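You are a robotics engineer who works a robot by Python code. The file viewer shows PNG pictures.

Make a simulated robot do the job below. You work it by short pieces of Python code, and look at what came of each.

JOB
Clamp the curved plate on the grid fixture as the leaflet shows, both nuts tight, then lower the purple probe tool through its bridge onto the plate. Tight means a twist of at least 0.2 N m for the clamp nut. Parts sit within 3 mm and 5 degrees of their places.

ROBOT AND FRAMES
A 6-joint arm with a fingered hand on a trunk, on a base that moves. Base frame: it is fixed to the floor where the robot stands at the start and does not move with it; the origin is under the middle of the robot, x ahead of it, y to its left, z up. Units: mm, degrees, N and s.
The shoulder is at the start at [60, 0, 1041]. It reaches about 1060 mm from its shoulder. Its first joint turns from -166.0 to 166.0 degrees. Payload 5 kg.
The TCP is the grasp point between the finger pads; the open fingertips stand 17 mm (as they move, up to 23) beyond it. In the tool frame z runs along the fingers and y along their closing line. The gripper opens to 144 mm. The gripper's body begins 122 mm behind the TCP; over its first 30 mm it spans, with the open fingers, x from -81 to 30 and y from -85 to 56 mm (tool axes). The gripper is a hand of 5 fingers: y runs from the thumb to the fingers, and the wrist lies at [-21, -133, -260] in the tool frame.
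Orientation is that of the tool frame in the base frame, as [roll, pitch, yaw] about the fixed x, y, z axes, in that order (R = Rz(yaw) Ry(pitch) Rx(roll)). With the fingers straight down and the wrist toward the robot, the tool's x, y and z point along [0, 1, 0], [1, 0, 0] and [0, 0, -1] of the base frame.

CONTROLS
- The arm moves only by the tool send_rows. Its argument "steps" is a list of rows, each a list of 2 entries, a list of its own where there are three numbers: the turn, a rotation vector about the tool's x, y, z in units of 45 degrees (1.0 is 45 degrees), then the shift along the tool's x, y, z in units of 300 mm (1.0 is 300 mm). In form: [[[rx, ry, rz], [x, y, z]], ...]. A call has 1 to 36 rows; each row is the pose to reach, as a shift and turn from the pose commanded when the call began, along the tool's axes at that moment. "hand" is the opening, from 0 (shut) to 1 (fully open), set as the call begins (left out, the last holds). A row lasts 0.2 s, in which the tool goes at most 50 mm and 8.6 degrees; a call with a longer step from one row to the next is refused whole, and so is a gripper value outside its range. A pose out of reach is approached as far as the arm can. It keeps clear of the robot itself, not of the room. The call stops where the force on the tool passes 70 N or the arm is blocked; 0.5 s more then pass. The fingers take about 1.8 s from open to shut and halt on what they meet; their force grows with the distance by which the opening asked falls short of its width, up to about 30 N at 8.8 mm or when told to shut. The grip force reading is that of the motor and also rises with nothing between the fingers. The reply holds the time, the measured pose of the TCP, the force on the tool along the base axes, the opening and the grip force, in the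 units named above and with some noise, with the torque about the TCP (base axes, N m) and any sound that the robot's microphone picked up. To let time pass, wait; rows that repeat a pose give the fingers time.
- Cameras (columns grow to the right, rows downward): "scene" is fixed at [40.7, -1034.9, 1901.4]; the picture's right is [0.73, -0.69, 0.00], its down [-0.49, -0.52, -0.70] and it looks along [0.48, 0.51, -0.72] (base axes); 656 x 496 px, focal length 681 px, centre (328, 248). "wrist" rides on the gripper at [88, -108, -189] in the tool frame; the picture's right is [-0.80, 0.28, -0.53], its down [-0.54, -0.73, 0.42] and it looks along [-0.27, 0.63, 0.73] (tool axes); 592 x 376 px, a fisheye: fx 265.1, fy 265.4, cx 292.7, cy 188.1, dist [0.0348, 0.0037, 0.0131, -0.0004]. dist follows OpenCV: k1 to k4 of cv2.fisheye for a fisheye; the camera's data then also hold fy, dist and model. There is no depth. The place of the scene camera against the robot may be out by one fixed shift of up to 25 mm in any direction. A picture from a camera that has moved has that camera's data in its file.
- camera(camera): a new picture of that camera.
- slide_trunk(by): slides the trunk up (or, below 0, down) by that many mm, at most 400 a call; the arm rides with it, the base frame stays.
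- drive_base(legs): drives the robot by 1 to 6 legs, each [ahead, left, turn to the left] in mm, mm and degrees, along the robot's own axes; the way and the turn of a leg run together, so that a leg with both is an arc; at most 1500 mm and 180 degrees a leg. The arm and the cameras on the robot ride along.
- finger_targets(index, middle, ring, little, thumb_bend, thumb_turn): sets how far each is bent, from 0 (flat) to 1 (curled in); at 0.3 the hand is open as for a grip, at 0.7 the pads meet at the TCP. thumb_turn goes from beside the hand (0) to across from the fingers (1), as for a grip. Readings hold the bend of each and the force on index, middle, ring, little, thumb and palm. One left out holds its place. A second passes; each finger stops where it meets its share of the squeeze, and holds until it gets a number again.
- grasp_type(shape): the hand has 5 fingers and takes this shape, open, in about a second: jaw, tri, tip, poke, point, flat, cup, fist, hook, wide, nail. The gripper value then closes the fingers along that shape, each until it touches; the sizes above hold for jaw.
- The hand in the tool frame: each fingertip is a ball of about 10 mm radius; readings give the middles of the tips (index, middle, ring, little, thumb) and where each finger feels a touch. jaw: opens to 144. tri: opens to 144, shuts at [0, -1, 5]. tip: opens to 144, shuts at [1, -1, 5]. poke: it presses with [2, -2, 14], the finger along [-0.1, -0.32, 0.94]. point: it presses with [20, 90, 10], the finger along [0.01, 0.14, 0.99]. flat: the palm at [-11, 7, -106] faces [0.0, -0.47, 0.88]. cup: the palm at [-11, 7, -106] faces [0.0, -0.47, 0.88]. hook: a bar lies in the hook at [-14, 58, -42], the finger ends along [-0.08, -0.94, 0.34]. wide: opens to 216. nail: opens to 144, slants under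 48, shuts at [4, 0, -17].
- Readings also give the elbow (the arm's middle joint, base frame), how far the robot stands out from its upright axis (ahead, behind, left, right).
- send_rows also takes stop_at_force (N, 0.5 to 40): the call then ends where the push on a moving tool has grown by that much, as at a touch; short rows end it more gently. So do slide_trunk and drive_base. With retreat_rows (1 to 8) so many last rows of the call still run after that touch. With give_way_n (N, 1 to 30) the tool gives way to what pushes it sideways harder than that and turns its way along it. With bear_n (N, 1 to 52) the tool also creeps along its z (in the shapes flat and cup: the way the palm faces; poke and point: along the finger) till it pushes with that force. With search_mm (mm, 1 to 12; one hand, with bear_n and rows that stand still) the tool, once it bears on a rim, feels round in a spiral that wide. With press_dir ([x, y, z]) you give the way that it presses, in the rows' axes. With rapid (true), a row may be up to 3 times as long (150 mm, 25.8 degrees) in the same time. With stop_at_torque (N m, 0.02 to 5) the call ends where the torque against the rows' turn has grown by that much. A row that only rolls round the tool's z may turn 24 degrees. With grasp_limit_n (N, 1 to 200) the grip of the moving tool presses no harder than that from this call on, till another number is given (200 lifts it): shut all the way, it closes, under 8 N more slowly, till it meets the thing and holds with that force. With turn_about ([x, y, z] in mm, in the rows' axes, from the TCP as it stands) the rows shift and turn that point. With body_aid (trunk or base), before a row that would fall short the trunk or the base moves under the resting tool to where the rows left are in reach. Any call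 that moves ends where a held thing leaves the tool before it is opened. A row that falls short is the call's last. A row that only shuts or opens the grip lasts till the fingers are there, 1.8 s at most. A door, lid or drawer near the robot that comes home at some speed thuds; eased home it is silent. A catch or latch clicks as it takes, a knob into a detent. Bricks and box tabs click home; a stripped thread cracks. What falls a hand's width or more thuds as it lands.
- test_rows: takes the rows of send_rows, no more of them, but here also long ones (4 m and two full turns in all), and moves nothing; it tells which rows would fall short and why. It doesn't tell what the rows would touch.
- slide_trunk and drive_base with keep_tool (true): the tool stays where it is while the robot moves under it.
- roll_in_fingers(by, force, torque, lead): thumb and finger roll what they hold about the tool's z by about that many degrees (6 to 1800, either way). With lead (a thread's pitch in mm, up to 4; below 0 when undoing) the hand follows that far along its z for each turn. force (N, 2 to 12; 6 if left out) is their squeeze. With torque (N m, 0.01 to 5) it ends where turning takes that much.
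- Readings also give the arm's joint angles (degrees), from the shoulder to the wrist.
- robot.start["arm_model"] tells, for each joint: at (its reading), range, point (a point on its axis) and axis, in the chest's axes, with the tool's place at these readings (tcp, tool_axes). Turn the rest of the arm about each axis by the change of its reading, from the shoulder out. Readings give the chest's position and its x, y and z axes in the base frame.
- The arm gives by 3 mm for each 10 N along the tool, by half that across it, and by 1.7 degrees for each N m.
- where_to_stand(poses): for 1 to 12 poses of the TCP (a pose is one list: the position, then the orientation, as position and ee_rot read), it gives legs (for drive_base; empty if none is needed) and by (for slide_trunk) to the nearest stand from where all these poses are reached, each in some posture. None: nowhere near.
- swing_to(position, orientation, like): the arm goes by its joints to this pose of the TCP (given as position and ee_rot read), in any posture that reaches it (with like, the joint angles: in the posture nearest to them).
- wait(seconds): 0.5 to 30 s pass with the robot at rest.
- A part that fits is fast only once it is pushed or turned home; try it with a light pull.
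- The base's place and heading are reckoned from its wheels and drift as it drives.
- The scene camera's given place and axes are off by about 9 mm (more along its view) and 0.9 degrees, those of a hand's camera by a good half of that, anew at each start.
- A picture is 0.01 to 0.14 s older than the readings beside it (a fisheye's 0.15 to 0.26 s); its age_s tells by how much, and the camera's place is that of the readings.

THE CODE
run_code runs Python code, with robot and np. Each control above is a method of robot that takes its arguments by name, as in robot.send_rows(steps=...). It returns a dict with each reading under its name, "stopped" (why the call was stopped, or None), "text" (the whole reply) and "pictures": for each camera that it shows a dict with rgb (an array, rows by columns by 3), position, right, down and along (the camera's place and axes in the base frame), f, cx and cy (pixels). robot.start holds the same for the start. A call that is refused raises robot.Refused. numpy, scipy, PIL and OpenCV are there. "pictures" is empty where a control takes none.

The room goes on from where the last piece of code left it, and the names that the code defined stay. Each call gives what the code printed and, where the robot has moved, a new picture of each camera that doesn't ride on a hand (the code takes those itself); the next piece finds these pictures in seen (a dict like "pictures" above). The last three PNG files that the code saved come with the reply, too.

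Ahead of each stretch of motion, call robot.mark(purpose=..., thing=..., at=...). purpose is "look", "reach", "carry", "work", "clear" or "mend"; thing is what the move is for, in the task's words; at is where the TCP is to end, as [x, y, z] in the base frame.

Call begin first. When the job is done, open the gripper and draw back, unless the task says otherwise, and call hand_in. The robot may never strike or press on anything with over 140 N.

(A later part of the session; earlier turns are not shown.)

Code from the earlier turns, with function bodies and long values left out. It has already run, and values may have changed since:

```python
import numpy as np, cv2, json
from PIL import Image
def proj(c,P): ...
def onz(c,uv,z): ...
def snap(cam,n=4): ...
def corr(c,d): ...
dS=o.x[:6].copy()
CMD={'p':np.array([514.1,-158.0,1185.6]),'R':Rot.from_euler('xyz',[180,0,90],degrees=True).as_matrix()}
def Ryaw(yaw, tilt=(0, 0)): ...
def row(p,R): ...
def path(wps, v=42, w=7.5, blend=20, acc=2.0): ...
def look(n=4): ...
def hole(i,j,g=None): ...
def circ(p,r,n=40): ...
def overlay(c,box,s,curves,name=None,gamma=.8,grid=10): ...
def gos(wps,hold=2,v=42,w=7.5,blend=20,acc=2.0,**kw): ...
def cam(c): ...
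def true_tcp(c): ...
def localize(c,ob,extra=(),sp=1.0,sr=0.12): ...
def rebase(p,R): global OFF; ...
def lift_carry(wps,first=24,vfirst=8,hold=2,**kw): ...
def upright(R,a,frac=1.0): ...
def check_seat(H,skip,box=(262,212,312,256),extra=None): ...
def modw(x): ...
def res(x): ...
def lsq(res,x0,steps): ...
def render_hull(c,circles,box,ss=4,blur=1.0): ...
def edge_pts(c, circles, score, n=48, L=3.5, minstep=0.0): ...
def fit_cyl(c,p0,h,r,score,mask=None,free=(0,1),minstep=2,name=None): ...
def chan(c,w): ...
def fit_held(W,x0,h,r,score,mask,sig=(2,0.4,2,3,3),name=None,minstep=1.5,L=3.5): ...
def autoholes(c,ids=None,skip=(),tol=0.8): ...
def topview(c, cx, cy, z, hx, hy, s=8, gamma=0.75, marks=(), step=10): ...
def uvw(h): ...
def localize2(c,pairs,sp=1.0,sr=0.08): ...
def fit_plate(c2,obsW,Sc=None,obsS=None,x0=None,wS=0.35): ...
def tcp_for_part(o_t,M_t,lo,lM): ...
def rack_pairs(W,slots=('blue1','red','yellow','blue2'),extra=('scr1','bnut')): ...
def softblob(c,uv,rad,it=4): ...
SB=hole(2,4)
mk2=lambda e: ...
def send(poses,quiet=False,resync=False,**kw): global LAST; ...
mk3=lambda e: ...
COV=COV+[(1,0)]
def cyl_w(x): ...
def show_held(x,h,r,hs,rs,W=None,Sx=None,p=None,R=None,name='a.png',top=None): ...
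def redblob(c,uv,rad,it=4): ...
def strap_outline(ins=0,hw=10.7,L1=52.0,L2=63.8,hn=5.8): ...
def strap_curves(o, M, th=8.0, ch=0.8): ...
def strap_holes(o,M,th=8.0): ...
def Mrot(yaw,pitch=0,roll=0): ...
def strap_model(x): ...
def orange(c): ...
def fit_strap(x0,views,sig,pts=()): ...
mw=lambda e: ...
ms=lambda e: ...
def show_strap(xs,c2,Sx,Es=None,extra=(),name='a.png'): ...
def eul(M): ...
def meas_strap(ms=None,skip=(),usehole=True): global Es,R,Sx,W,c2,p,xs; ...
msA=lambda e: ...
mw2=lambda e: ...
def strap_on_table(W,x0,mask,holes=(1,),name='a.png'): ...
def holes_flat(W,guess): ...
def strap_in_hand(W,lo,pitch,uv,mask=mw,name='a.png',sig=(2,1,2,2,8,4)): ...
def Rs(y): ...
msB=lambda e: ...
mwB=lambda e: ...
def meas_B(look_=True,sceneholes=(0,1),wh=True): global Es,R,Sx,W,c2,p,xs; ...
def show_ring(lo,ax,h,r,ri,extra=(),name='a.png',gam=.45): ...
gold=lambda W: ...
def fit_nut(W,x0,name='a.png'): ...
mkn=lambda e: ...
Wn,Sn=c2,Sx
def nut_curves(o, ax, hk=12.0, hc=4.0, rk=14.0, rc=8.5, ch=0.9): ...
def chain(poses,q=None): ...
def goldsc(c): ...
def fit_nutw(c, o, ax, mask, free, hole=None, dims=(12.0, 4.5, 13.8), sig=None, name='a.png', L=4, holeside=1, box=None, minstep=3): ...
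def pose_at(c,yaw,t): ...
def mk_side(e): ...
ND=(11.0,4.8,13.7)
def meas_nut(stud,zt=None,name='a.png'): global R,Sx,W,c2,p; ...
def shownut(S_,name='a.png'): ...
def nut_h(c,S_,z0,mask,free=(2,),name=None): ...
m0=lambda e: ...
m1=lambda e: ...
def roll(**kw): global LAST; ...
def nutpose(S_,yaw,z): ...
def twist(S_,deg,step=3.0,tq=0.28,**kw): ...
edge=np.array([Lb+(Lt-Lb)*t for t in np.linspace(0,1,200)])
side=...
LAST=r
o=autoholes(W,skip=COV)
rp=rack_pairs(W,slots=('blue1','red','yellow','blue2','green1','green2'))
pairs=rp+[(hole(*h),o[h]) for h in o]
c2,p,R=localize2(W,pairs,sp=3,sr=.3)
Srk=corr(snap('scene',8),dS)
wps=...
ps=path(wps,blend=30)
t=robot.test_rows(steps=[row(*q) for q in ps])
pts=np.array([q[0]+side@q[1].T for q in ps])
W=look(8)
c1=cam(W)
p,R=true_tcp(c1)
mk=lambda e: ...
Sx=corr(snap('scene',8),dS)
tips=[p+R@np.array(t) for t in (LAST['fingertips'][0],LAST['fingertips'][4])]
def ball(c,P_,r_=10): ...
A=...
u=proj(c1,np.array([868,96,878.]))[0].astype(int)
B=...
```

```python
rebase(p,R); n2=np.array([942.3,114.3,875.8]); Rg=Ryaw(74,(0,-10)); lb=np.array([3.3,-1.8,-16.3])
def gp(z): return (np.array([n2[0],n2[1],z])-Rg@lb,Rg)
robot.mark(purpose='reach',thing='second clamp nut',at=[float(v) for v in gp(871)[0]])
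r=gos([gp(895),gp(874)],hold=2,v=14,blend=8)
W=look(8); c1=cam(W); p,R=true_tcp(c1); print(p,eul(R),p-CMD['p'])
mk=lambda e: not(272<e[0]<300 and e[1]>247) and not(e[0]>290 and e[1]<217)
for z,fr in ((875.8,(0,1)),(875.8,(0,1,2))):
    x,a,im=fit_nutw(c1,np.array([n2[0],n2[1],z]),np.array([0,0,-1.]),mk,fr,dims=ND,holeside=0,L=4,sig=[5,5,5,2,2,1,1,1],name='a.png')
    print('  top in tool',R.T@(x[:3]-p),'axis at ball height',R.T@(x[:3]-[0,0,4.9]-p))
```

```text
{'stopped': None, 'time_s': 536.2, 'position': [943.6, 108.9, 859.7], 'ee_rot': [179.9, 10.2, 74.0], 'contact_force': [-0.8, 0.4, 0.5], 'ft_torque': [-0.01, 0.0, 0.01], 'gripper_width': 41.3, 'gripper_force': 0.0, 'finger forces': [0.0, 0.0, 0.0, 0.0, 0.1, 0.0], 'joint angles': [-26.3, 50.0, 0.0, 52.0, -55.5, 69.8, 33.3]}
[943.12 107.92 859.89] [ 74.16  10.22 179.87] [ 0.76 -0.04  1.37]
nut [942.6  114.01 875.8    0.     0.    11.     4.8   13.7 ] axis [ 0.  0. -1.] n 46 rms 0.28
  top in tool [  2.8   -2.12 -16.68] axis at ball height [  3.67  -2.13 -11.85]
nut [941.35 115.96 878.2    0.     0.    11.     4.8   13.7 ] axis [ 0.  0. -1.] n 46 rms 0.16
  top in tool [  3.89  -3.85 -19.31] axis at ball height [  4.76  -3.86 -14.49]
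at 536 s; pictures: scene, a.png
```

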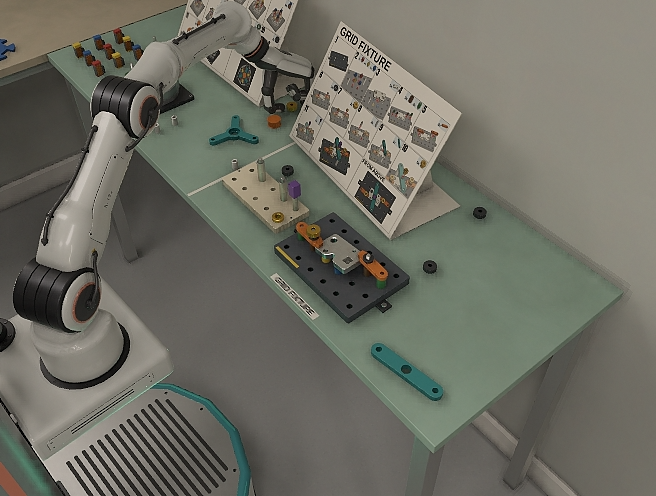

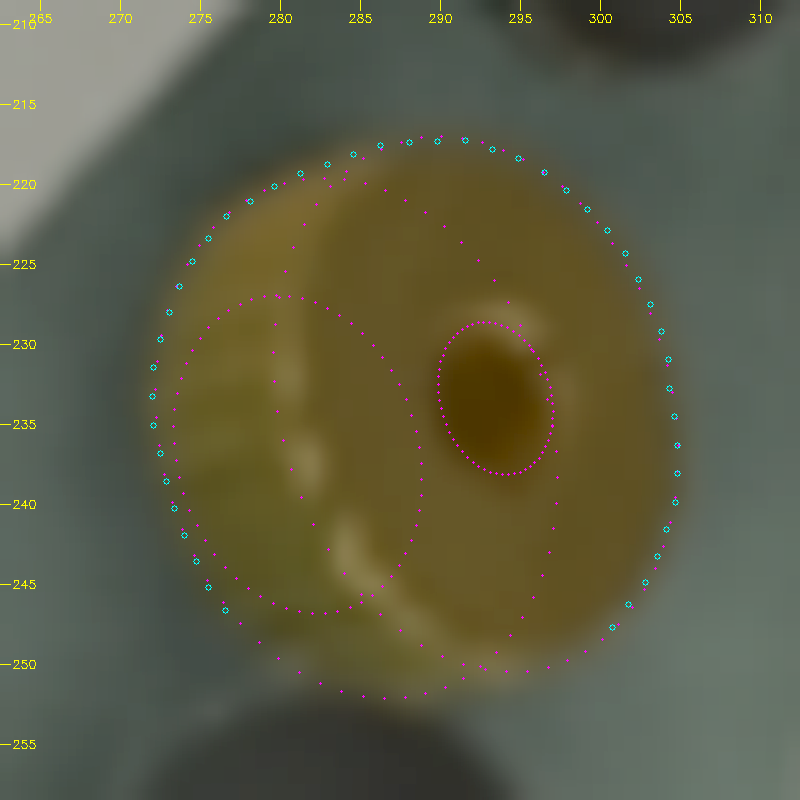

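```python
rebase(p,R); dn=[float(v) for v in R.T@np.array([0,0,-1.])]; print(dn)
r=send([(p+[0,0,-1.5],R)]*4,bear_n=3,press_dir=dn,resync=True); print(r['text'])
W=look(8); c1=cam(W); p,R=true_tcp(c1); print(p,eul(R))
for z,fr in ((p[2]+21,(0,1)),(p[2]+21,(0,1,2))):
    x,a,im=fit_nutw(c1,np.array([n2[0],n2[1],z]),np.array([0,0,-1.]),mk,fr,dims=ND,holeside=0,L=4,sig=[5,5,5,2,2,1,1,1],name='a.png')
    print('  top in tool',R.T@(x[:3]-p),'axis at ball height',R.T@(x[:3]-[0,0,4.5]-p))
```

```text
[0.17748435243438096, -0.0022193220291017693, 0.984121120213706]
{'stopped': None, 'time_s': 537.4, 'position': [943.0, 106.9, 855.6], 'ee_rot': [179.6, 10.0, 74.1], 'contact_force': [-0.2, 0.6, 3.2], 'ft_torque': [-0.03, -0.12, -0.02], 'gripper_width': 41.3, 'gripper_force': 0.1, 'finger forces': [3.8, 0.0, 0.1, 0.0, 0.0, 0.0], 'joint angles': [-26.3, 50.0, 0.0, 52.6, -55.6, 69.0, 34.3]}
time_s: 537.4
position: [943.0, 106.9, 855.6]
ee_rot: [179.6, 10.0, 74.1]
contact_force: [-0.2, 0.6, 3.2]
mean force: [0.61, -0.06, 1.69]
ft_torque: [-0.03, -0.12, -0.02]
gripper_width: 41.3
gripper_force: 0.1
shape: nail
bend: [0.7, 0.93, 0.95, 0.96, 0.48, 1.0]
finger forces: [3.8, 0.0, 0.1, 0.0, 0.0, 0.0]
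fingertips: [[2.3, 30.2, -15.6], [-10.8, -4.9, -67.0], [-35.1, -10.5, -78.7], [-51.2, -12.0, -88.3], [2.6, -31.7, -17.1]]
touch: [[8.9, 26.8, -5.6], -, -, -, -]
joint angles: [-26.3, 50.0, 0.0, 52.6, -55.6, 69.0, 34.3]
elbow: [455.0, -13.8, 1168.5]
joints allow a turn about the tool's z of: [20.0, -80.0]
trunk travel left (down, up): [-380.0, 210.0]
robot x, y, heading: [129.6, -146.7, -0.1]
stands out: [907.0, 319.0, 425.0, 319.0]
chest position: [129.1, -144.5, 970.2]
chest axes: [[1.0, 0.0005, -0.0014], [-0.0005, 1.0, -0.0012], [0.0014, 0.0012, 1.0]]
[943.36 107.37 856.11] [ 74.13  10.14 179.61]
nut [941.8  114.63 877.11   0.     0.    11.     4.8   13.7 ] axis [ 0.  0. -1.] n 44 rms 0.23
  top in tool [  2.76  -3.33 -21.85] axis at ball height [  3.55  -3.36 -17.42]
nut [940.96 116.01 878.75   0.     0.    11.     4.8   13.7 ] axis [ 0.  0. -1.] n 44 rms 0.14
  top in tool [  3.55  -4.5  -23.67] axis at ball height [  4.34  -4.53 -19.24]
at 537 s; pictures: scene, a.png
```

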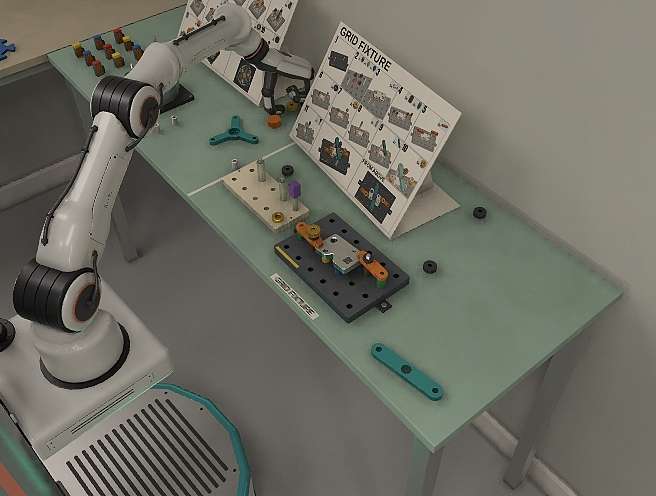

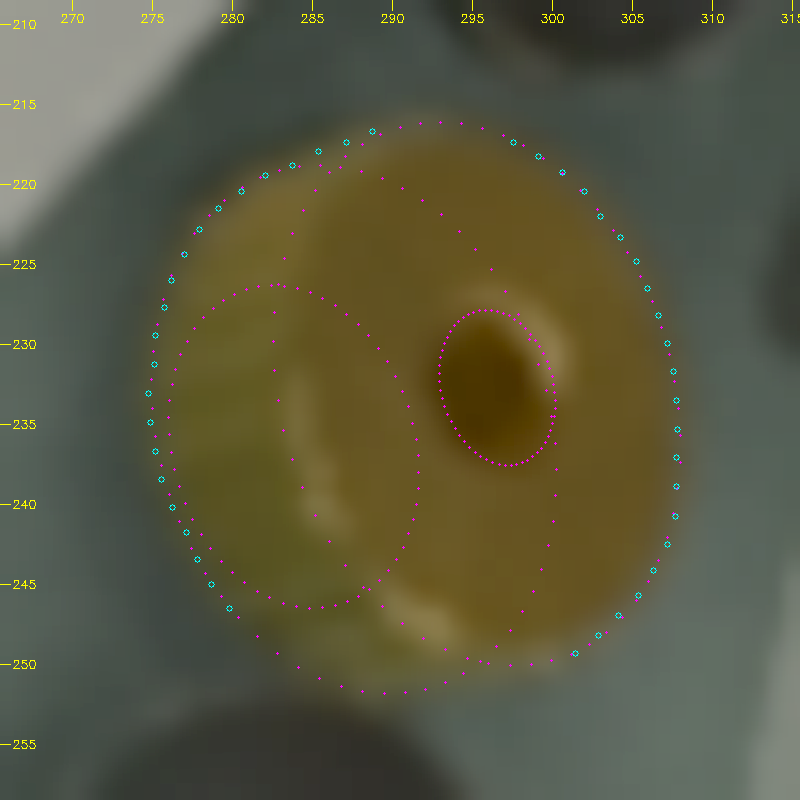

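```python
rebase(p,R)
r=send([(p,R)]*5,hand=0.0,grasp_limit_n=7,bear_n=3,press_dir=dn,resync=True); print(r['text'])
W=look(8); c1=cam(W); p,R=true_tcp(c1); print(p,eul(R))
mh=lambda e:e[1]<247 and not(272<e[0]<299 and e[1]>238.5) and not(e[0]>296 and e[1]<221)
x,a,im=fit_nutw(c1,np.array([n2[0],n2[1],875.8]),np.array([0,0,-1.]),mh,(0,1,3,4),dims=ND,holeside=0,L=4,sig=[5,5,5,2,2,1,1,1],name='a.png')
print('  top in tool',R.T@(x[:3]-p),R.T@a)
```

```text
{'stopped': None, 'time_s': 539.9, 'position': [943.5, 107.0, 855.7], 'ee_rot': [179.7, 10.1, 74.1], 'contact_force': [0.8, -0.9, 3.8], 'ft_torque': [0.03, -0.03, -0.02], 'gripper_width': 22.1, 'gripper_force': 6.9, 'finger forces': [8.1, 0.0, 0.1, 0.0, 5.4, 0.0], 'joint angles': [-26.3, 50.2, 0.0, 52.1, -55.5, 69.3, 33.9]}
time_s: 539.9
position: [943.5, 107.0, 855.7]
ee_rot: [179.7, 10.1, 74.1]
contact_force: [0.8, -0.9, 3.8]
mean force: [0.66, -0.56, 3.16]
ft_torque: [0.03, -0.03, -0.02]
gripper_width: 22.1
gripper_force: 6.9
shape: nail
bend: [0.73, 1.0, 1.0, 1.0, 0.48, 1.0]
finger forces: [8.1, 0.0, 0.1, 0.0, 5.4, 0.0]
fingertips: [[3.4, 20.1, -15.9], [-12.0, -4.8, -83.1], [-36.2, -7.1, -91.7], [-52.0, -7.7, -99.8], [3.0, -24.7, -18.3]]
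touch: [[4.1, 12.8, -12.6], -, -, -, [2.8, -14.4, -17.9]]
joint angles: [-26.3, 50.2, 0.0, 52.1, -55.5, 69.3, 33.9]
elbow: [456.9, -14.3, 1165.0]
joints allow a turn about the tool's z of: [20.0, -80.0]
trunk travel left (down, up): [-380.0, 210.0]
robot x, y, heading: [129.6, -146.7, -0.1]
stands out: [900.0, 319.0, 425.0, 319.0]
chest position: [129.2, -144.5, 970.2]
chest axes: [[1.0, 0.0005, -0.0015], [-0.0005, 1.0, -0.0012], [0.0015, 0.0012, 1.0]]
[944.78 108.65 855.56] [ 74.18  10.05 179.75]
nut [945.1  115.06 875.8    1.76   2.06  11.     4.8   13.7 ] axis [ 0.02 -0.04 -1.  ] n 37 rms 0.15
  top in tool [  2.62  -1.35 -21.03] [0.14 0.03 0.99]
at 540 s; pictures: scene, a.png
```

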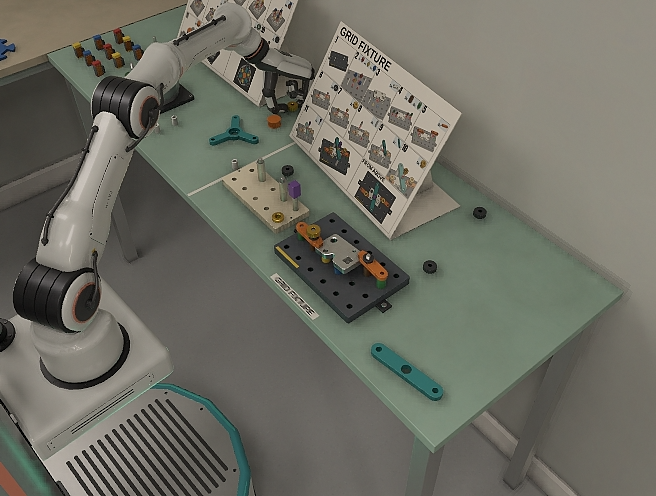

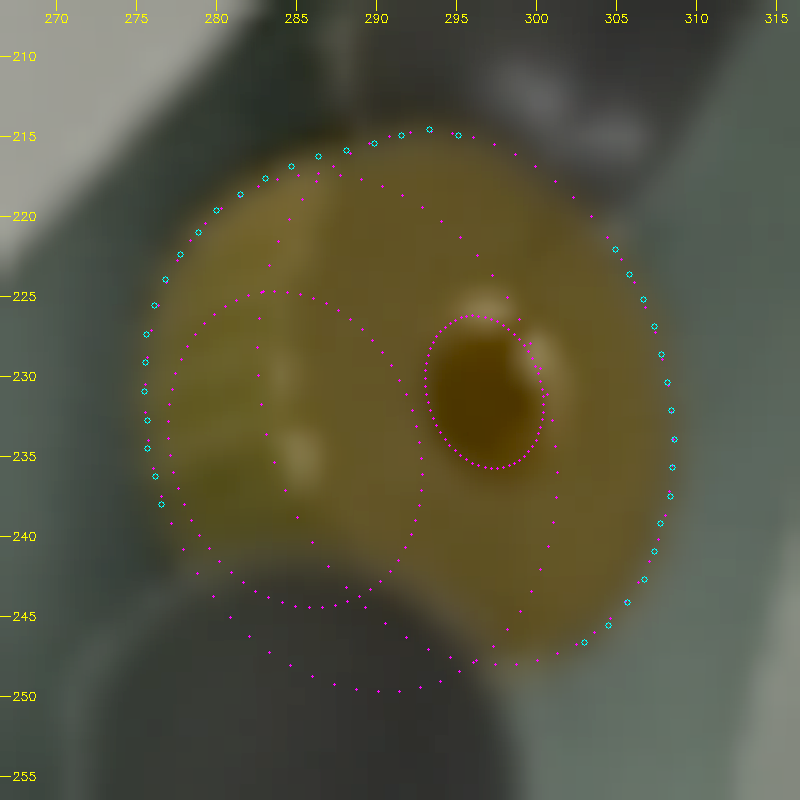

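```python
rebase(p,R)
ax2=np.array([0.174,0,0.985]); top2=np.array([2.4,-2.0,-20.8]); lo2=top2+15.8*ax2
Rb=Ryaw(105,(0,-10)); pb=np.array([SB[0]+0.5,SB[1],947.])-Rb@lo2
wps=[pose_at([938,122,915],74,10),pose_at([912,131,937],74,10),pose_at([835,138,978],76,10),(np.array([725,-10,1000.]),Ryaw(92,(0,-10))),(np.array([685,-300,992.]),Ryaw(103,(0,-10))),(pb+[0,0,32],Rb),(pb,Rb)]
print(chain(wps)[-3:])
robot.mark(purpose='carry',thing='second clamp nut',at=[float(v) for v in pb-[0,0,20]])
r=lift_carry(wps,first=16,hold=2)
W=look(8); o=autoholes(W,skip=COV); print(list(o)); c2,p,R=localize(W,o,sp=2.5,sr=.25)
Image.fromarray(W['rgb']).resize((1184,752),Image.LANCZOS).save('w.png')
print('bottom',p+R@lo2,SB)
```

```text
[(array([ 24.,  -8., 114.,  10.,  48., -66.]), np.float64(0.0)), (array([ 40.,   3., 104.,  19.,  55., -91.]), np.float64(0.0)), (array([ 40.,   5., 107.,  23.,  51., -93.]), np.float64(0.0))]
{'stopped': None, 'time_s': 546.1, 'position': [675.7, -430.4, 939.8], 'ee_rot': [179.8, 10.0, 104.5], 'contact_force': [0.6, -0.4, 0.1], 'ft_torque': [0.01, 0.0, 0.0], 'gripper_width': 22.5, 'gripper_force': 2.7, 'finger forces': [2.6, 0.0, 0.0, 0.0, 2.8, 0.1], 'joint angles': [39.9, 4.0, 0.0, 108.2, 23.4, 50.5, -92.7]}
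tips [3.4, 20.1, -15.9] [3.4, -25.4, -17.2] [[3.1, 12.5, -15.5], None, None, None, [2.6, -15.2, -18.0]]
[(0, 0), (0, 1), (0, 2), (0, 3), (0, 4), (0, 5), (1, 4), (1, 5), (2, 0), (3, 0), (3, 1), (3, 2), (3, 3)]
loc n 13 rms 0.08 corr [ 0.05 -0.34 -2.8  -0.19  0.09 -0.02] tcp [ 674.63 -428.16  942.23] OFF [-4.05  1.91 -0.5 ] rot [ 0.08 -0.06  0.48]
bottom [ 671.19 -422.87  946.49] [ 674.7  -424.81  880.4 ]
at 546 s; pictures: scene, w.png
```

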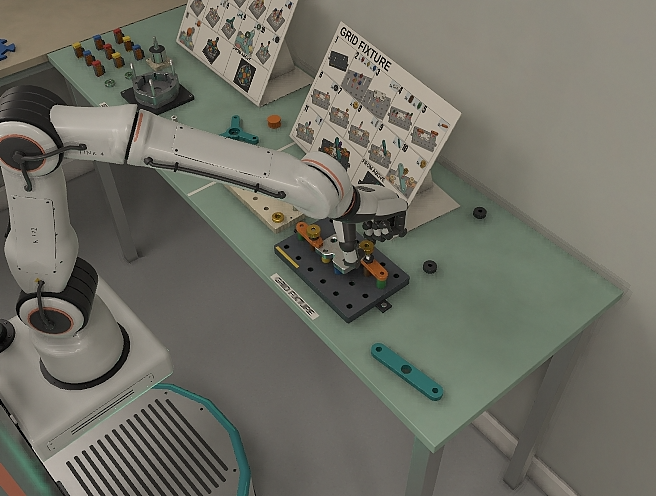

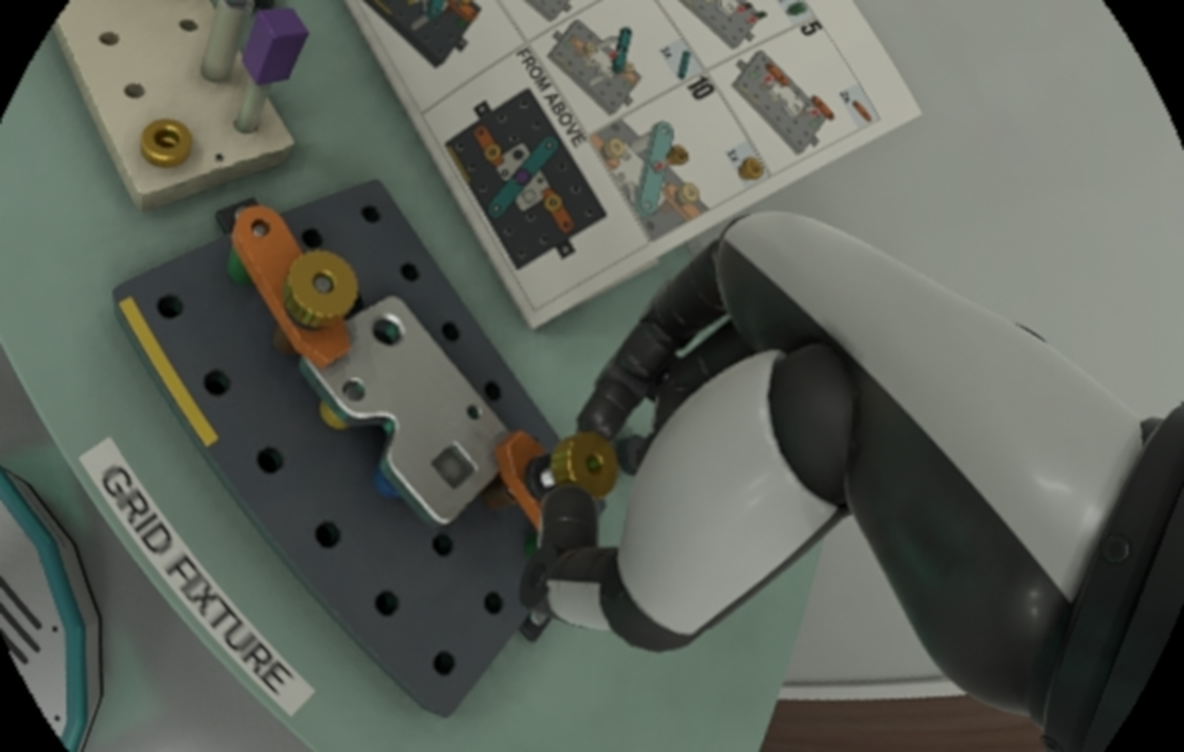

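```python
def meas2(stud,top_l,ax_l,free=(0,1,3,4),relook=True):
    global W,c2,p,R,Sx
    if relook:
        W=look(8); o=autoholes(W,skip=COV); c2,p,R=localize(W,o,sp=2,sr=.25)
    Sx=corr(snap('scene',8),dS)
    x,a,im=fit_nutw(c2,p+R@top_l,R@ax_l,mh,free,dims=ND,holeside=0,L=3.5,sig=[5,5,3,4,4,1,1,1],name=None)
    bot=x[:3]+15.8*a; print('top in tool',R.T@(x[:3]-p),'axis in tool',R.T@a,'bottom',bot,'stud',stud)
    cs=nut_curves(x[:3],a,*ND); u=proj(Sx,x[:3]+8*a)[0].astype(int)
    B=overlay(Sx,(u[0]-16,u[1]-14,u[0]+16,u[1]+18),25,[cs[0],cs[1],cs[3],cs[7],circ(stud+[0,0,55],4),circ(stud+[0,0,41],4)],None,.6,5)
    u=proj(c2,stud+[0,0,50])[0].astype(int)
    C=overlay(c2,(u[0]-20,u[1]-25,u[0]+20,u[1]+25),16,[circ(stud+[0,0,55],4),circ(stud+[0,0,40.1],4),circ(stud+[0,0,40.1],11)],None,.6,5)
    Image.fromarray(np.hstack([im,B,C])).save('a.png'); return x,a,bot
x,a,bot=meas2(SB,top2,ax2,relook=False)
```

```text
nut [ 671.13 -422.66  962.29    3.42   -0.12   11.      4.8    13.7 ] axis [ 0.06 -0.02 -1.  ] n 37 rms 0.23
top in tool [  2.6   -2.   -20.84] axis in tool [0.15 0.05 0.99] bottom [ 672.05 -422.91  946.52] stud [ 674.7  -424.81  880.4 ]
at 546 s; pictures: none, as the robot has not moved
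```

```python
import os; print(os.getcwd(), os.listdir('.')[:30])
Image.open('a.png').save('b.png')
```

```text
/workdir/runs/start0 ['leaf2.png', 'now.json', '.link', 'leaf.png', '.new', 'parts.png', 'a.png', '.mark', 'c.png', 's.png', 'w.png', '.shown', 'printed.txt', 'pics', 'b.png']
at 546 s; pictures: none, as the robot has not moved
```

View /workdir/runs/start0/b.png

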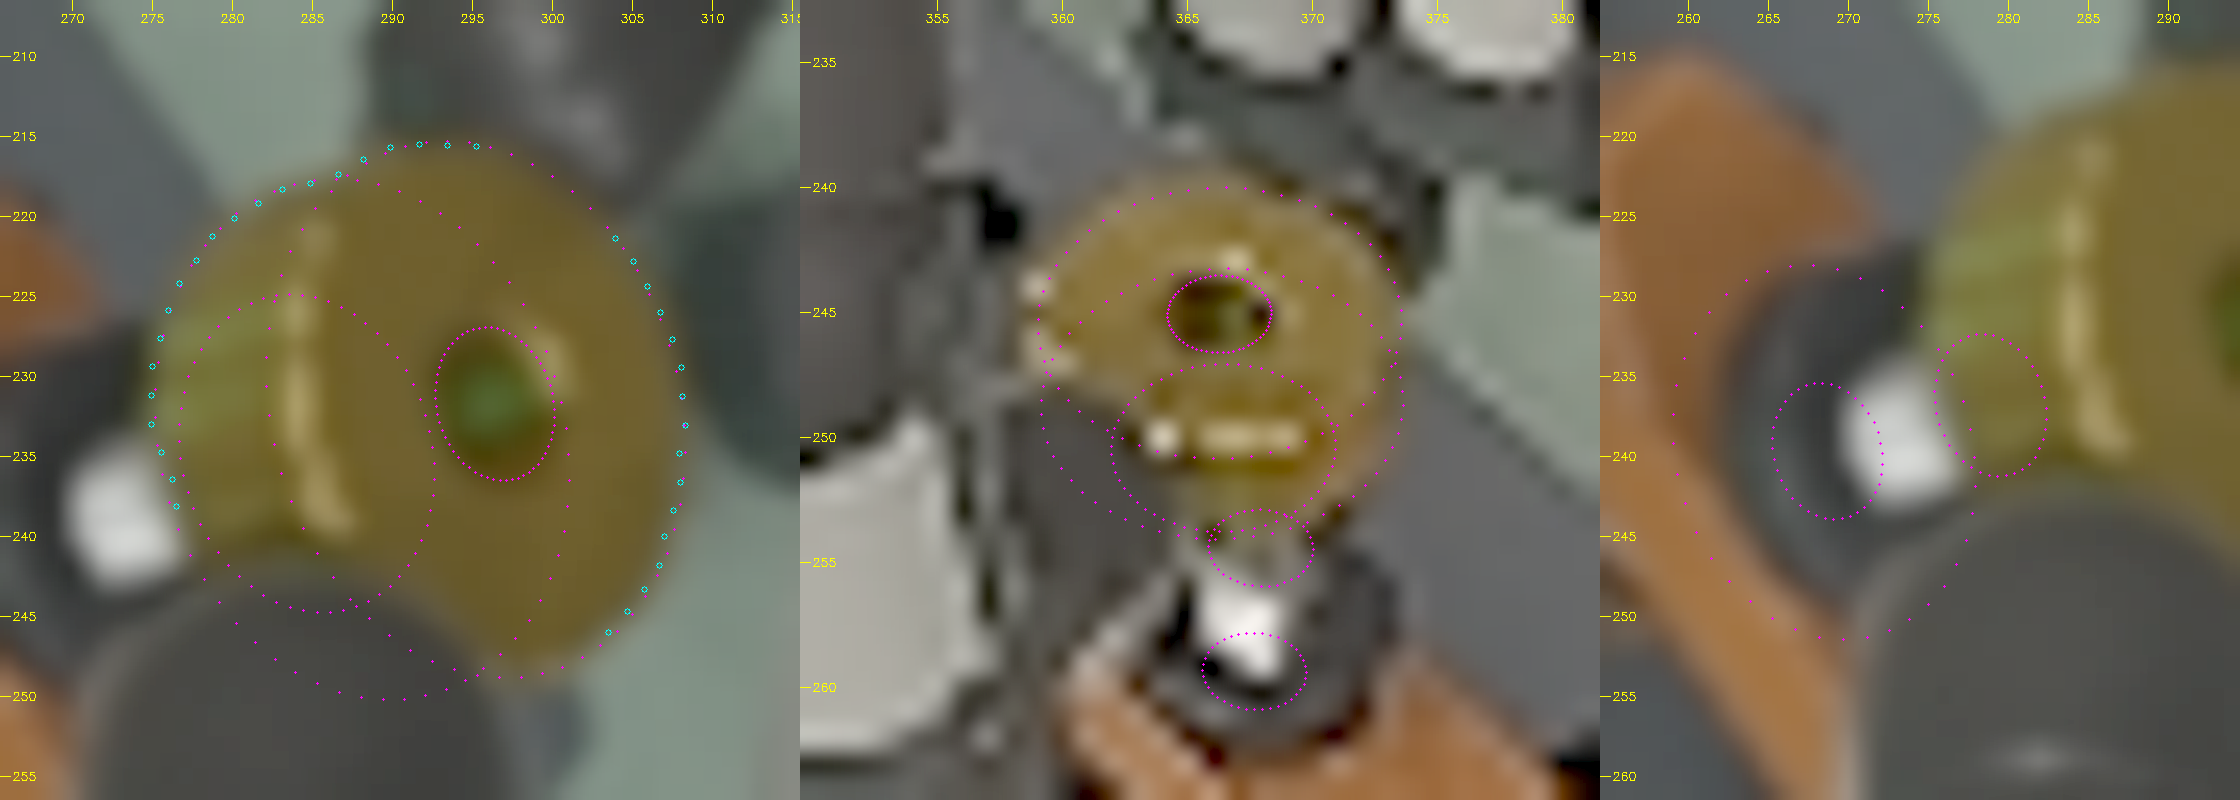

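```python
sc={k:v for k,v in globals().items() if isinstance(v,dict) and 'rgb' in v and getattr(v['rgb'],'shape',(0,))[0]==496}
for k,v in sc.items(): print(k,v.get('r',{}).get('time_s'))
wr={k:v for k,v in globals().items() if isinstance(v,dict) and 'rgb' in v and getattr(v['rgb'],'shape',(0,))[0]==376}
print({k:v.get('r',{}).get('time_s') for k,v in wr.items()})
fs=sorted(os.listdir('pics')); print(len(fs),fs[-12:])
```

```text
S0 None
S1 None
Sc None
S3 None
S4 None
S9 None
S10 None
S12 None
S13 None
S16 None
S17 None
S18 None
S19 None
S20 None
S22 None
S27 None
S31 None
S32 None
S33 None
S34 None
S35 None
S38 None
S39 None
S40 None
S43 None
S44 None
S47 None
S48 None
Sx None
s0 None
Sn None
Srk None
{'W0': 348.4, 'W1': None, 'W2': 3.0, 'W3': 4.4, 'c': 525.5, 'W4': 7.4, 'Wc': 11.2, 'W5': 11.2, 'W6': 11.7, 'W7': 13.3, 'W8': 16.5, 'W9': 18.2, 'W10': 21.7, 'c2': 546.1, 'W': 546.1, 'W11': 24.1, 'W12': 27.8, 'W13': 32.0, 'tc': 195.7, 'W14': 35.4, 'W15': 40.5, 'W16': 45.2, 'W17': 47.1, 'W18': 48.7, 'W20': 60.4, 'W21': 64.0, 'W22': 68.4, 'c17': 47.1, 'W23': 77.6, 'W24': 80.4, 'W25': 84.5, 'W26': 95.3, 'W27': 97.0, 'W27b': 97.0, 'W28': 99.3, 'W29': 103.3, 'W30': 104.0, 'W31': 105.7, 'W32': 109.2, 'W33': 112.8, 'W34': 114.6, 'W35': 119.8, 'W36': 122.5, 'W37': 124.9, 'W38': 126.8, 'W39': 129.6, 'W40': 134.6, 'W41': 141.7, 'W42': 144.4, 'W43': 149.2, 'W44': 154.1, 'W45': 159.8, 'W46': 163.0, 'W47': 165.9, 'W48': 169.2, 'Wg1': 173.6, 'cc': 383.7, 'Wbr': 260.6, 'cg': 173.6, 'Wn': 316.0, 'c4': 7.4, 'c3': 391.8, 'Wt0': 511.0, 'Wt1': 514.0, 'cA': 396.5, 'cB': 525.5, 'Wrk': 530.5, 'c1': 539.9}
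3204 ['993_wrist.json', '993_wrist.png', '995_wrist.json', '995_wrist.png', '996_wrist.json', '996_wrist.png', '997_wrist.json', '997_wrist.png', '998_wrist.json', '998_wrist.png', '999_wrist.json', '999_wrist.png']
at 546 s; pictures: none, as the robot has not moved
```

```python
import json
scs=[]
for f in os.listdir('pics'):
    if f.endswith('scene.png'): scs.append(int(f.split('_')[0]))
scs.sort(); print(len(scs),scs[-130:])
print(open('pics/%d_scene.json'%scs[-1]).read()[:600] if os.path.exists('pics/%d_scene.json'%scs[-1]) else 'no json')
box=(292,212,396,296)
A=overlay(Sn,box,8,[],None,.6,10); B=overlay(Srk,box,8,[],None,.6,10)
Image.fromarray(np.hstack([A,B])).save('a.png')
```

```text
736 [1540, 1541, 1542, 1543, 1544, 1545, 1553, 1554, 1555, 1556, 1557, 1558, 1559, 1560, 1561, 1569, 1570, 1571, 1572, 1573, 1574, 1575, 1576, 1577, 1587, 1588, 1589, 1590, 1591, 1592, 1593, 1594, 1595, 1605, 1616, 1617, 1618, 1619, 1620, 1621, 1622, 1623, 1624, 1627, 1628, 1629, 1630, 1631, 1632, 1642, 1652, 1663, 1664, 1665, 1666, 1667, 1668, 1669, 1670, 1671, 1680, 1681, 1682, 1683, 1684, 1685, 1686, 1687, 1698, 1708, 1718, 1728, 1738, 1748, 1749, 1750, 1751, 1752, 1753, 1754, 1755, 1756, 1766, 1768, 1786, 1788, 1806, 1817, 1819, 1832, 1833, 1834, 1835, 1836, 1837, 1838, 1839, 1840, 1842, 1853, 1854, 1855, 1856, 1857, 1858, 1859, 1860, 1861, 1863, 1873, 1874, 1875, 1876, 1877, 1878, 1879, 1880, 1881, 1891, 1901, 1911, 1921, 1922, 1923, 1924, 1925, 1926, 1927, 1928, 1929]
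{"position": [40.7, -1034.9, 1901.4], "right": [0.7264, -0.6873, 0.0], "down": [-0.4926, -0.5207, -0.6973], "along": [0.4792, 0.5065, -0.7168], "f": 681.4, "cx": 328.0, "cy": 248.0, "age_s": 0.086}
at 546 s; pictures: a.png
```

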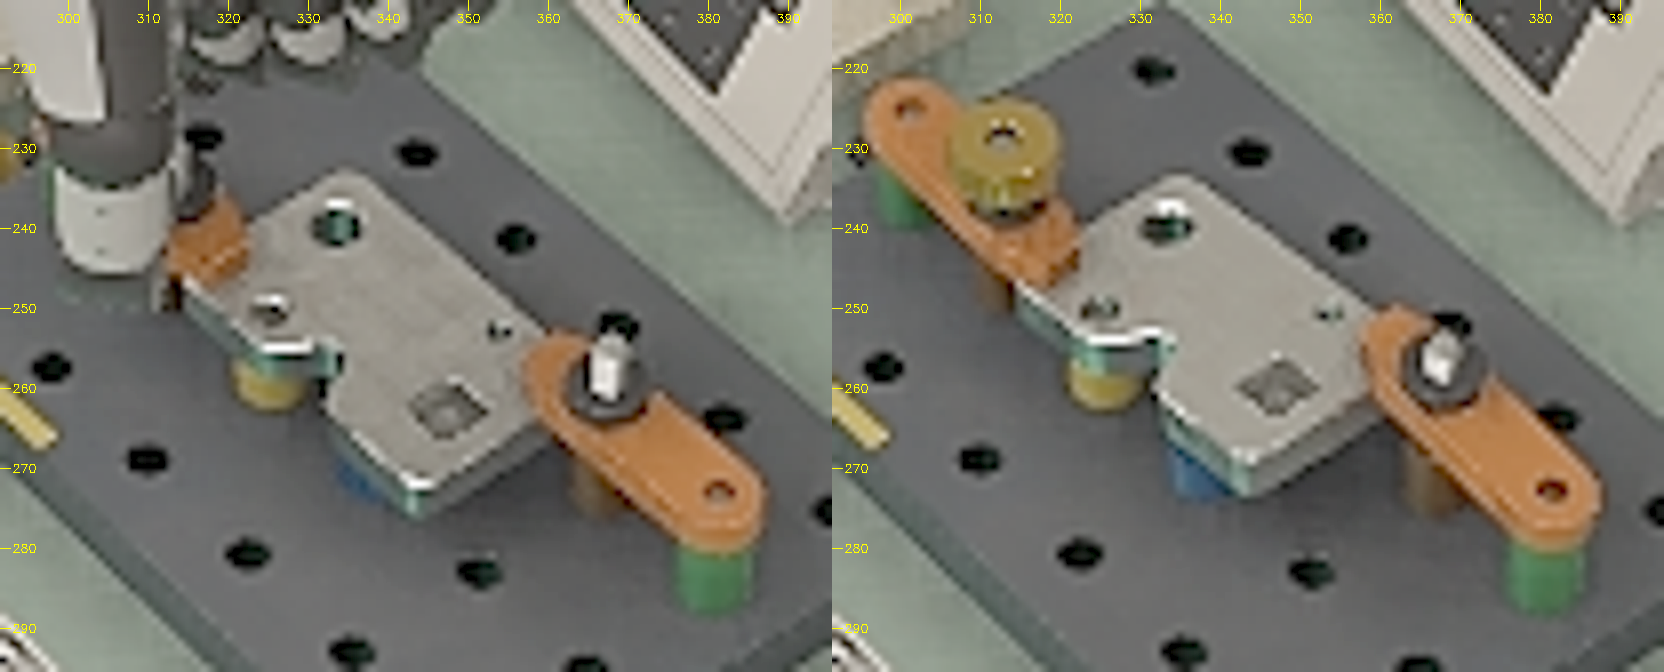

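```python
def ld(ids): return dict(Sx,rgb=np.mean([np.array(Image.open('pics/%d_scene.png'%i).convert('RGB'),float) for i in ids],0).astype(np.uint8))
sets={'390':range(1680,1688),'396':[1728],'419':[1738],'507':range(1749,1757),'514':[1786],'525':range(1833,1841),'530':range(1854,1862)}
box=(326,244,392,292); ims=[]
SS={}
for k,ids in sets.items():
    SS[k]=ld(list(ids)); im=overlay(SS[k],box,7,[],None,.6,10); cv2.putText(im,k,(200,30),0,1,(255,255,0),2); ims.append(im)
ims.append(np.zeros_like(ims[0]))
Image.fromarray(np.vstack([np.hstack(ims[:4]),np.hstack(ims[4:8])])).save('a.png')
def shift(a,b,c,rad=6):
    f=lambda s:cv2.resize(s['rgb'][c[1]-rad-6:c[1]+rad+7,c[0]-rad-6:c[0]+rad+7].astype(np.float32),None,fx=10,fy=10,interpolation=cv2.INTER_CUBIC)
    A=f(a)[60:-60,60:-60]; m=cv2.matchTemplate(f(b),A,cv2.TM_CCOEFF_NORMED); _,mx,_,l=cv2.minMaxLoc(m); return (l[0]-60)/10,(l[1]-60)/10,round(mx,2)
for k in SS: print(k,'pocket',shift(SS['390'],SS[k],(347,263),5),'small hole',shift(SS['390'],SS[k],(354,253),3),'heelB',shift(SS['390'],SS[k],(381,273),3),'grid',shift(SS['390'],SS[k],(351,283),4))
for nm,c in (('toeA',(319,243)),('redhole',(333,239)),('yellowhole',(325,250))): print(nm,shift(SS['390'],SS['530'],c,4))
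```

```text
390 pocket (0.0, 0.0, 1.0) small hole (0.0, 0.0, 1.0) heelB (0.0, 0.0, 1.0) grid (0.0, 0.0, 1.0)
396 pocket (0.0, 0.0, 0.99) small hole (0.0, 0.0, 0.99) heelB (0.0, 0.0, 1.0) grid (0.0, 0.0, 1.0)
419 pocket (0.0, 0.0, 0.99) small hole (0.0, 0.0, 0.99) heelB (0.0, 0.0, 1.0) grid (0.0, 0.0, 1.0)
507 pocket (-0.3, -2.8, 0.85) small hole (-0.4, -2.2, 0.62) heelB (0.1, -0.1, 0.92) grid (0.0, 0.0, 0.99)
514 pocket (-0.3, -2.8, 0.88) small hole (-0.8, -2.1, 0.74) heelB (0.1, -0.1, 0.92) grid (0.0, 0.0, 0.99)
525 pocket (-0.2, -2.9, 0.87) small hole (-0.3, -2.2, 0.73) heelB (0.1, -0.2, 0.91) grid (0.0, 0.0, 0.99)
530 pocket (-0.4, -3.0, 0.87) small hole (-0.2, -2.3, 0.84) heelB (0.1, -0.1, 0.93) grid (0.0, 0.0, 0.99)
toeA (-0.1, 0.2, 0.86)
redhole (0.0, 0.3, 0.84)
yellowhole (-0.4, -0.8, 0.6)
at 546 s; pictures: a.png
```

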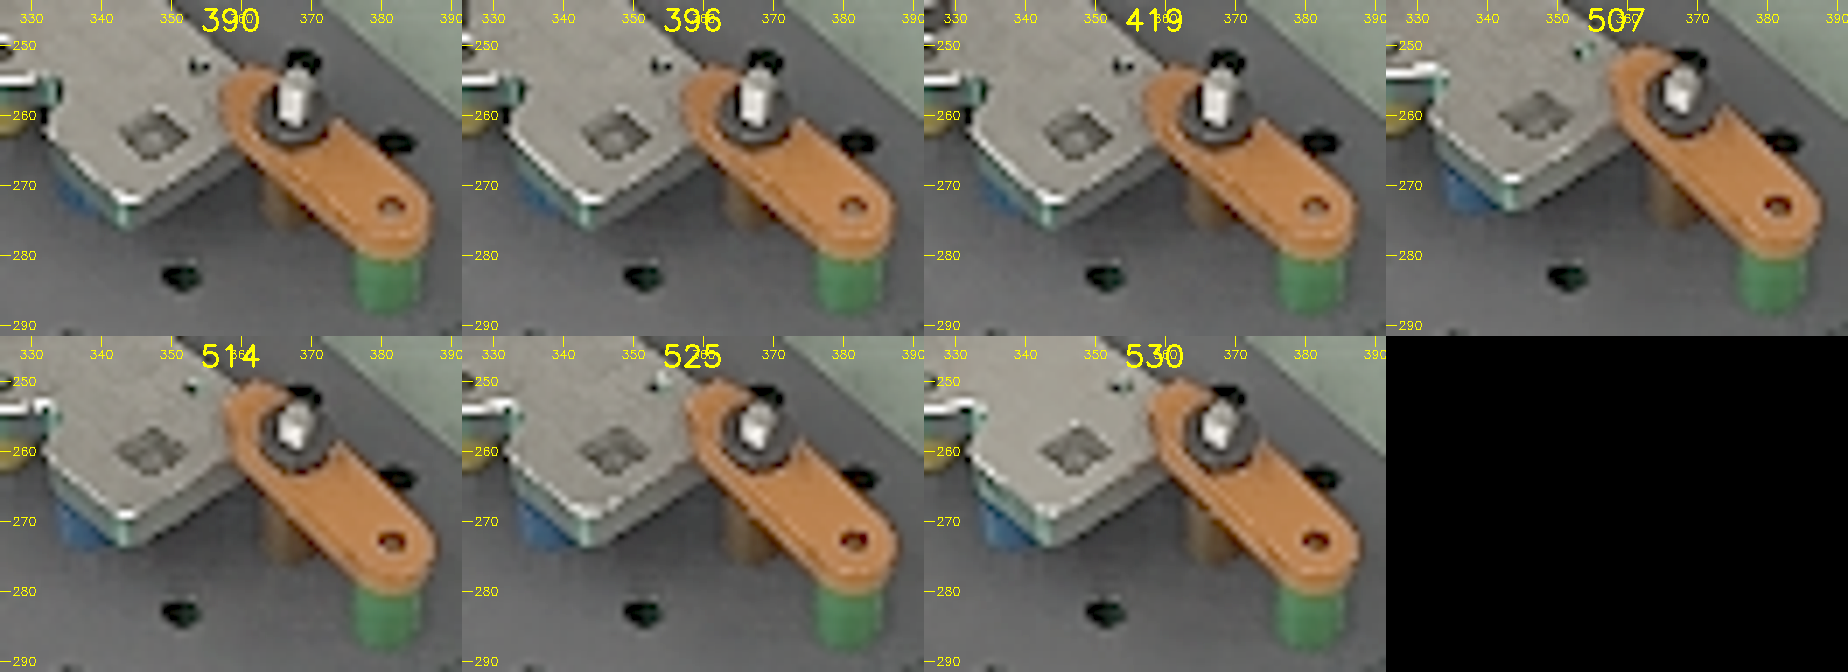

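```python
rebase(p,R); lo2=np.array([5.3,-1.6,-5.3]); SBt=SB+[-0.1,0,0]; b=p+R@lo2; print(b)
d=np.array([SBt[0]-b[0],SBt[1]-b[1],0])*0.85+[0,0,938.2-b[2]]
r=gos([(p+d,R)],hold=2,v=10,hand=0.0,grasp_limit_n=6)
def meas2(stud,top_l,ax_l,free=(0,1,3,4),relook=True,zw=40.1):
    global W,c2,p,R,Sx
    if relook:
        W=look(8); o=autoholes(W,skip=COV); c2,p,R=localize(W,o,sp=2,sr=.25)
    Sx=corr(snap('scene',8),dS)
    x,a,im=fit_nutw(c2,p+R@top_l,R@ax_l,mh,free,dims=ND,holeside=0,L=3.5,sig=[5,5,3,4,4,1,1,1],name=None)
    bot=x[:3]+15.8*a; print('top in tool',R.T@(x[:3]-p),'axis in tool',R.T@a,'bottom',bot,'stud',stud)
    cs=nut_curves(x[:3],a,*ND); u=proj(Sx,x[:3]+8*a)[0].astype(int)
    B=overlay(Sx,(u[0]-14,u[1]-14,u[0]+14,u[1]+18),25,[cs[0],cs[1],cs[3],cs[7],circ(stud+[0,0,55],4),circ(stud+[0,0,zw],4)],None,.6,5)
    u=proj(c2,stud+[0,0,50])[0].astype(int)
    C=overlay(c2,(u[0]-20,u[1]-20,u[0]+20,u[1]+20),20,[circ(stud+[0,0,55],4),circ(stud+[0,0,zw],4),circ(stud+[0,0,zw],11)],None,.6,5)
    Image.fromarray(np.hstack([im,B,C])).resize((1725,600)).save('a.png'); return x,a,bot
x,a,bot=meas2(SBt,top2,ax2,zw=46); print('bottom by lo2',p+R@lo2)
```

```text
[ 671.54 -422.61  946.53]
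{'stopped': None, 'time_s': 547.2, 'position': [677.6, -431.1, 932.2], 'ee_rot': [179.8, 9.9, 104.5], 'contact_force': [-0.2, 0.9, -1.1], 'ft_torque': [0.0, -0.02, -0.03], 'gripper_width': 22.5, 'gripper_force': 3.0, 'finger forces': [2.7, 0.0, 0.0, 0.0, 2.8, 0.1], 'joint angles': [39.8, 4.8, 0.0, 108.6, 24.4, 49.4, -93.4]}
loc n 13 rms 0.09 corr [-1.45 -2.5  -1.81 -0.11 -0.11  0.02] tcp [ 677.01 -427.96  932.51] OFF [-0.22  2.07 -1.4 ] rot [-0.02  0.09  0.01]
nut [ 673.15 -422.58  952.58    3.5    -1.13   11.      4.8    13.7 ] axis [ 0.06  0.   -1.  ] n 37 rms 0.19
top in tool [  2.61  -2.39 -20.84] axis in tool [0.16 0.06 0.99] bottom [ 674.16 -422.54  936.81] stud [ 674.6  -424.81  880.4 ]
bottom by lo2 [ 673.92 -422.42  936.81]
at 547 s; pictures: scene, a.png
```

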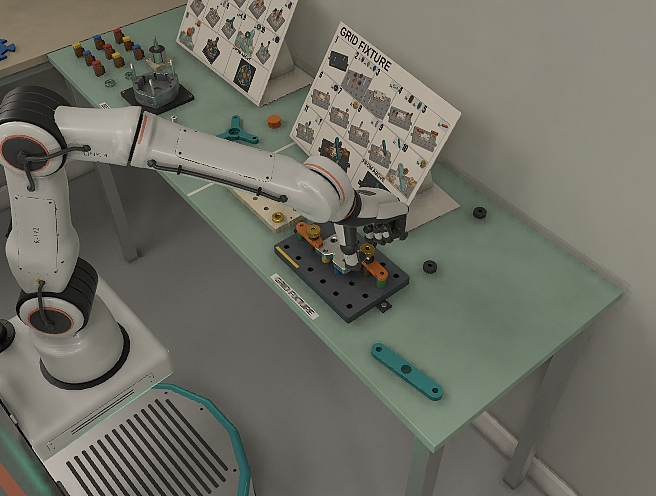

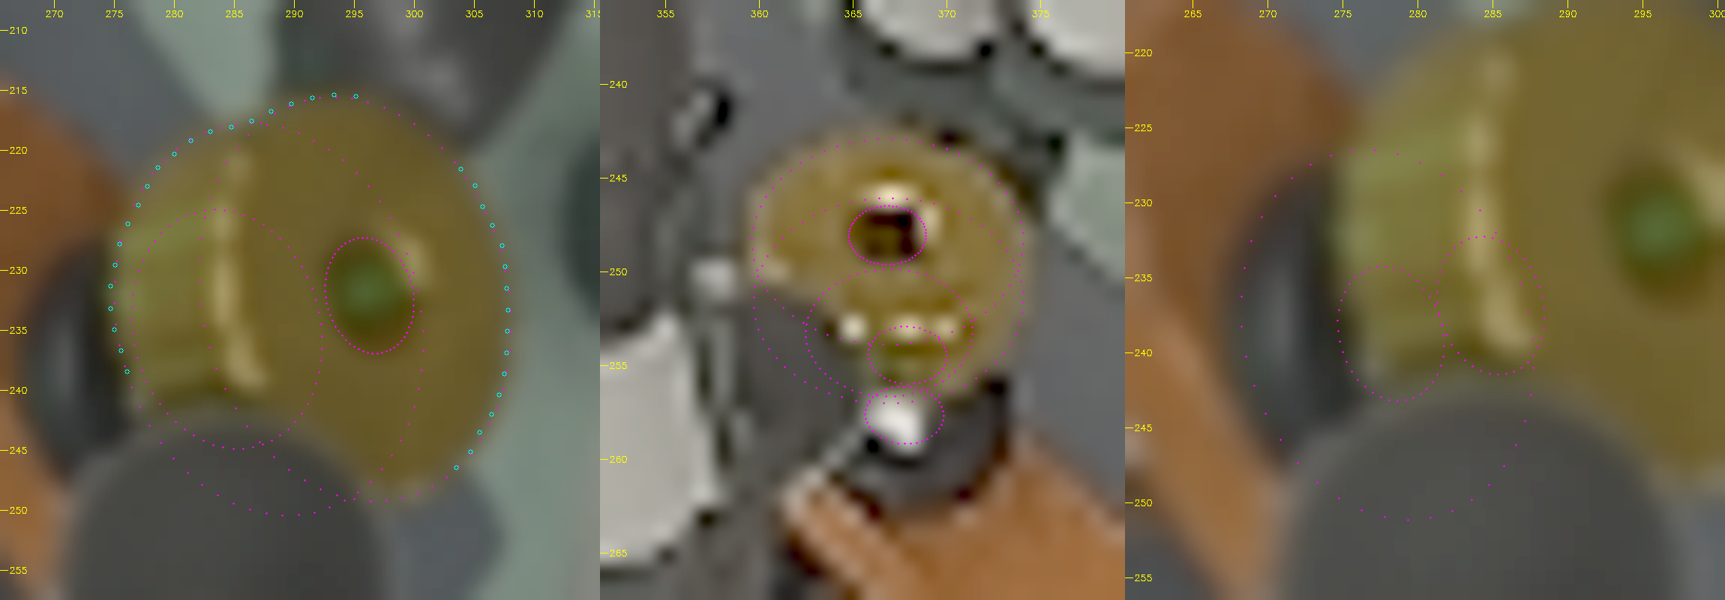

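```python
rebase(p,R); lo2=np.array([5.3,-1.8,-5.3]); b=p+R@lo2
d=np.array([SBt[0]-b[0],SBt[1]-b[1],0.3])
r=gos([(p+d,R)],hold=2,v=10)
x,a,bot=meas2(SBt,top2,ax2,zw=46); print('bottom by lo2',p+R@lo2)
```

```text
{'stopped': None, 'time_s': 548.1, 'position': [677.6, -432.7, 933.9], 'ee_rot': [179.8, 10.0, 104.5], 'contact_force': [-0.1, 1.2, -1.5], 'ft_torque': [0.01, 0.0, 0.01], 'gripper_width': 22.5, 'gripper_force': 2.7, 'finger forces': [2.7, 0.0, 0.0, 0.0, 2.9, 0.1], 'joint angles': [40.0, 5.1, 0.0, 108.2, 24.4, 49.6, -93.5]}
loc n 13 rms 0.10 corr [-1.86 -1.56 -1.55 -0.09  0.   -0.04] tcp [ 677.74 -430.45  932.89] OFF [-0.14 -0.15  0.09] rot [ 0.03 -0.05 -0.02]
nut [ 674.26 -425.1   952.96    2.41   -0.66   11.      4.8    13.7 ] axis [ 0.04 -0.   -1.  ] n 37 rms 0.24
top in tool [  2.47  -2.03 -20.81] axis in tool [0.16 0.04 0.99] bottom [ 674.94 -425.12  937.17] stud [ 674.6  -424.81  880.4 ]
bottom by lo2 [ 674.46 -424.96  937.19]
at 548 s; pictures: scene, a.png
```

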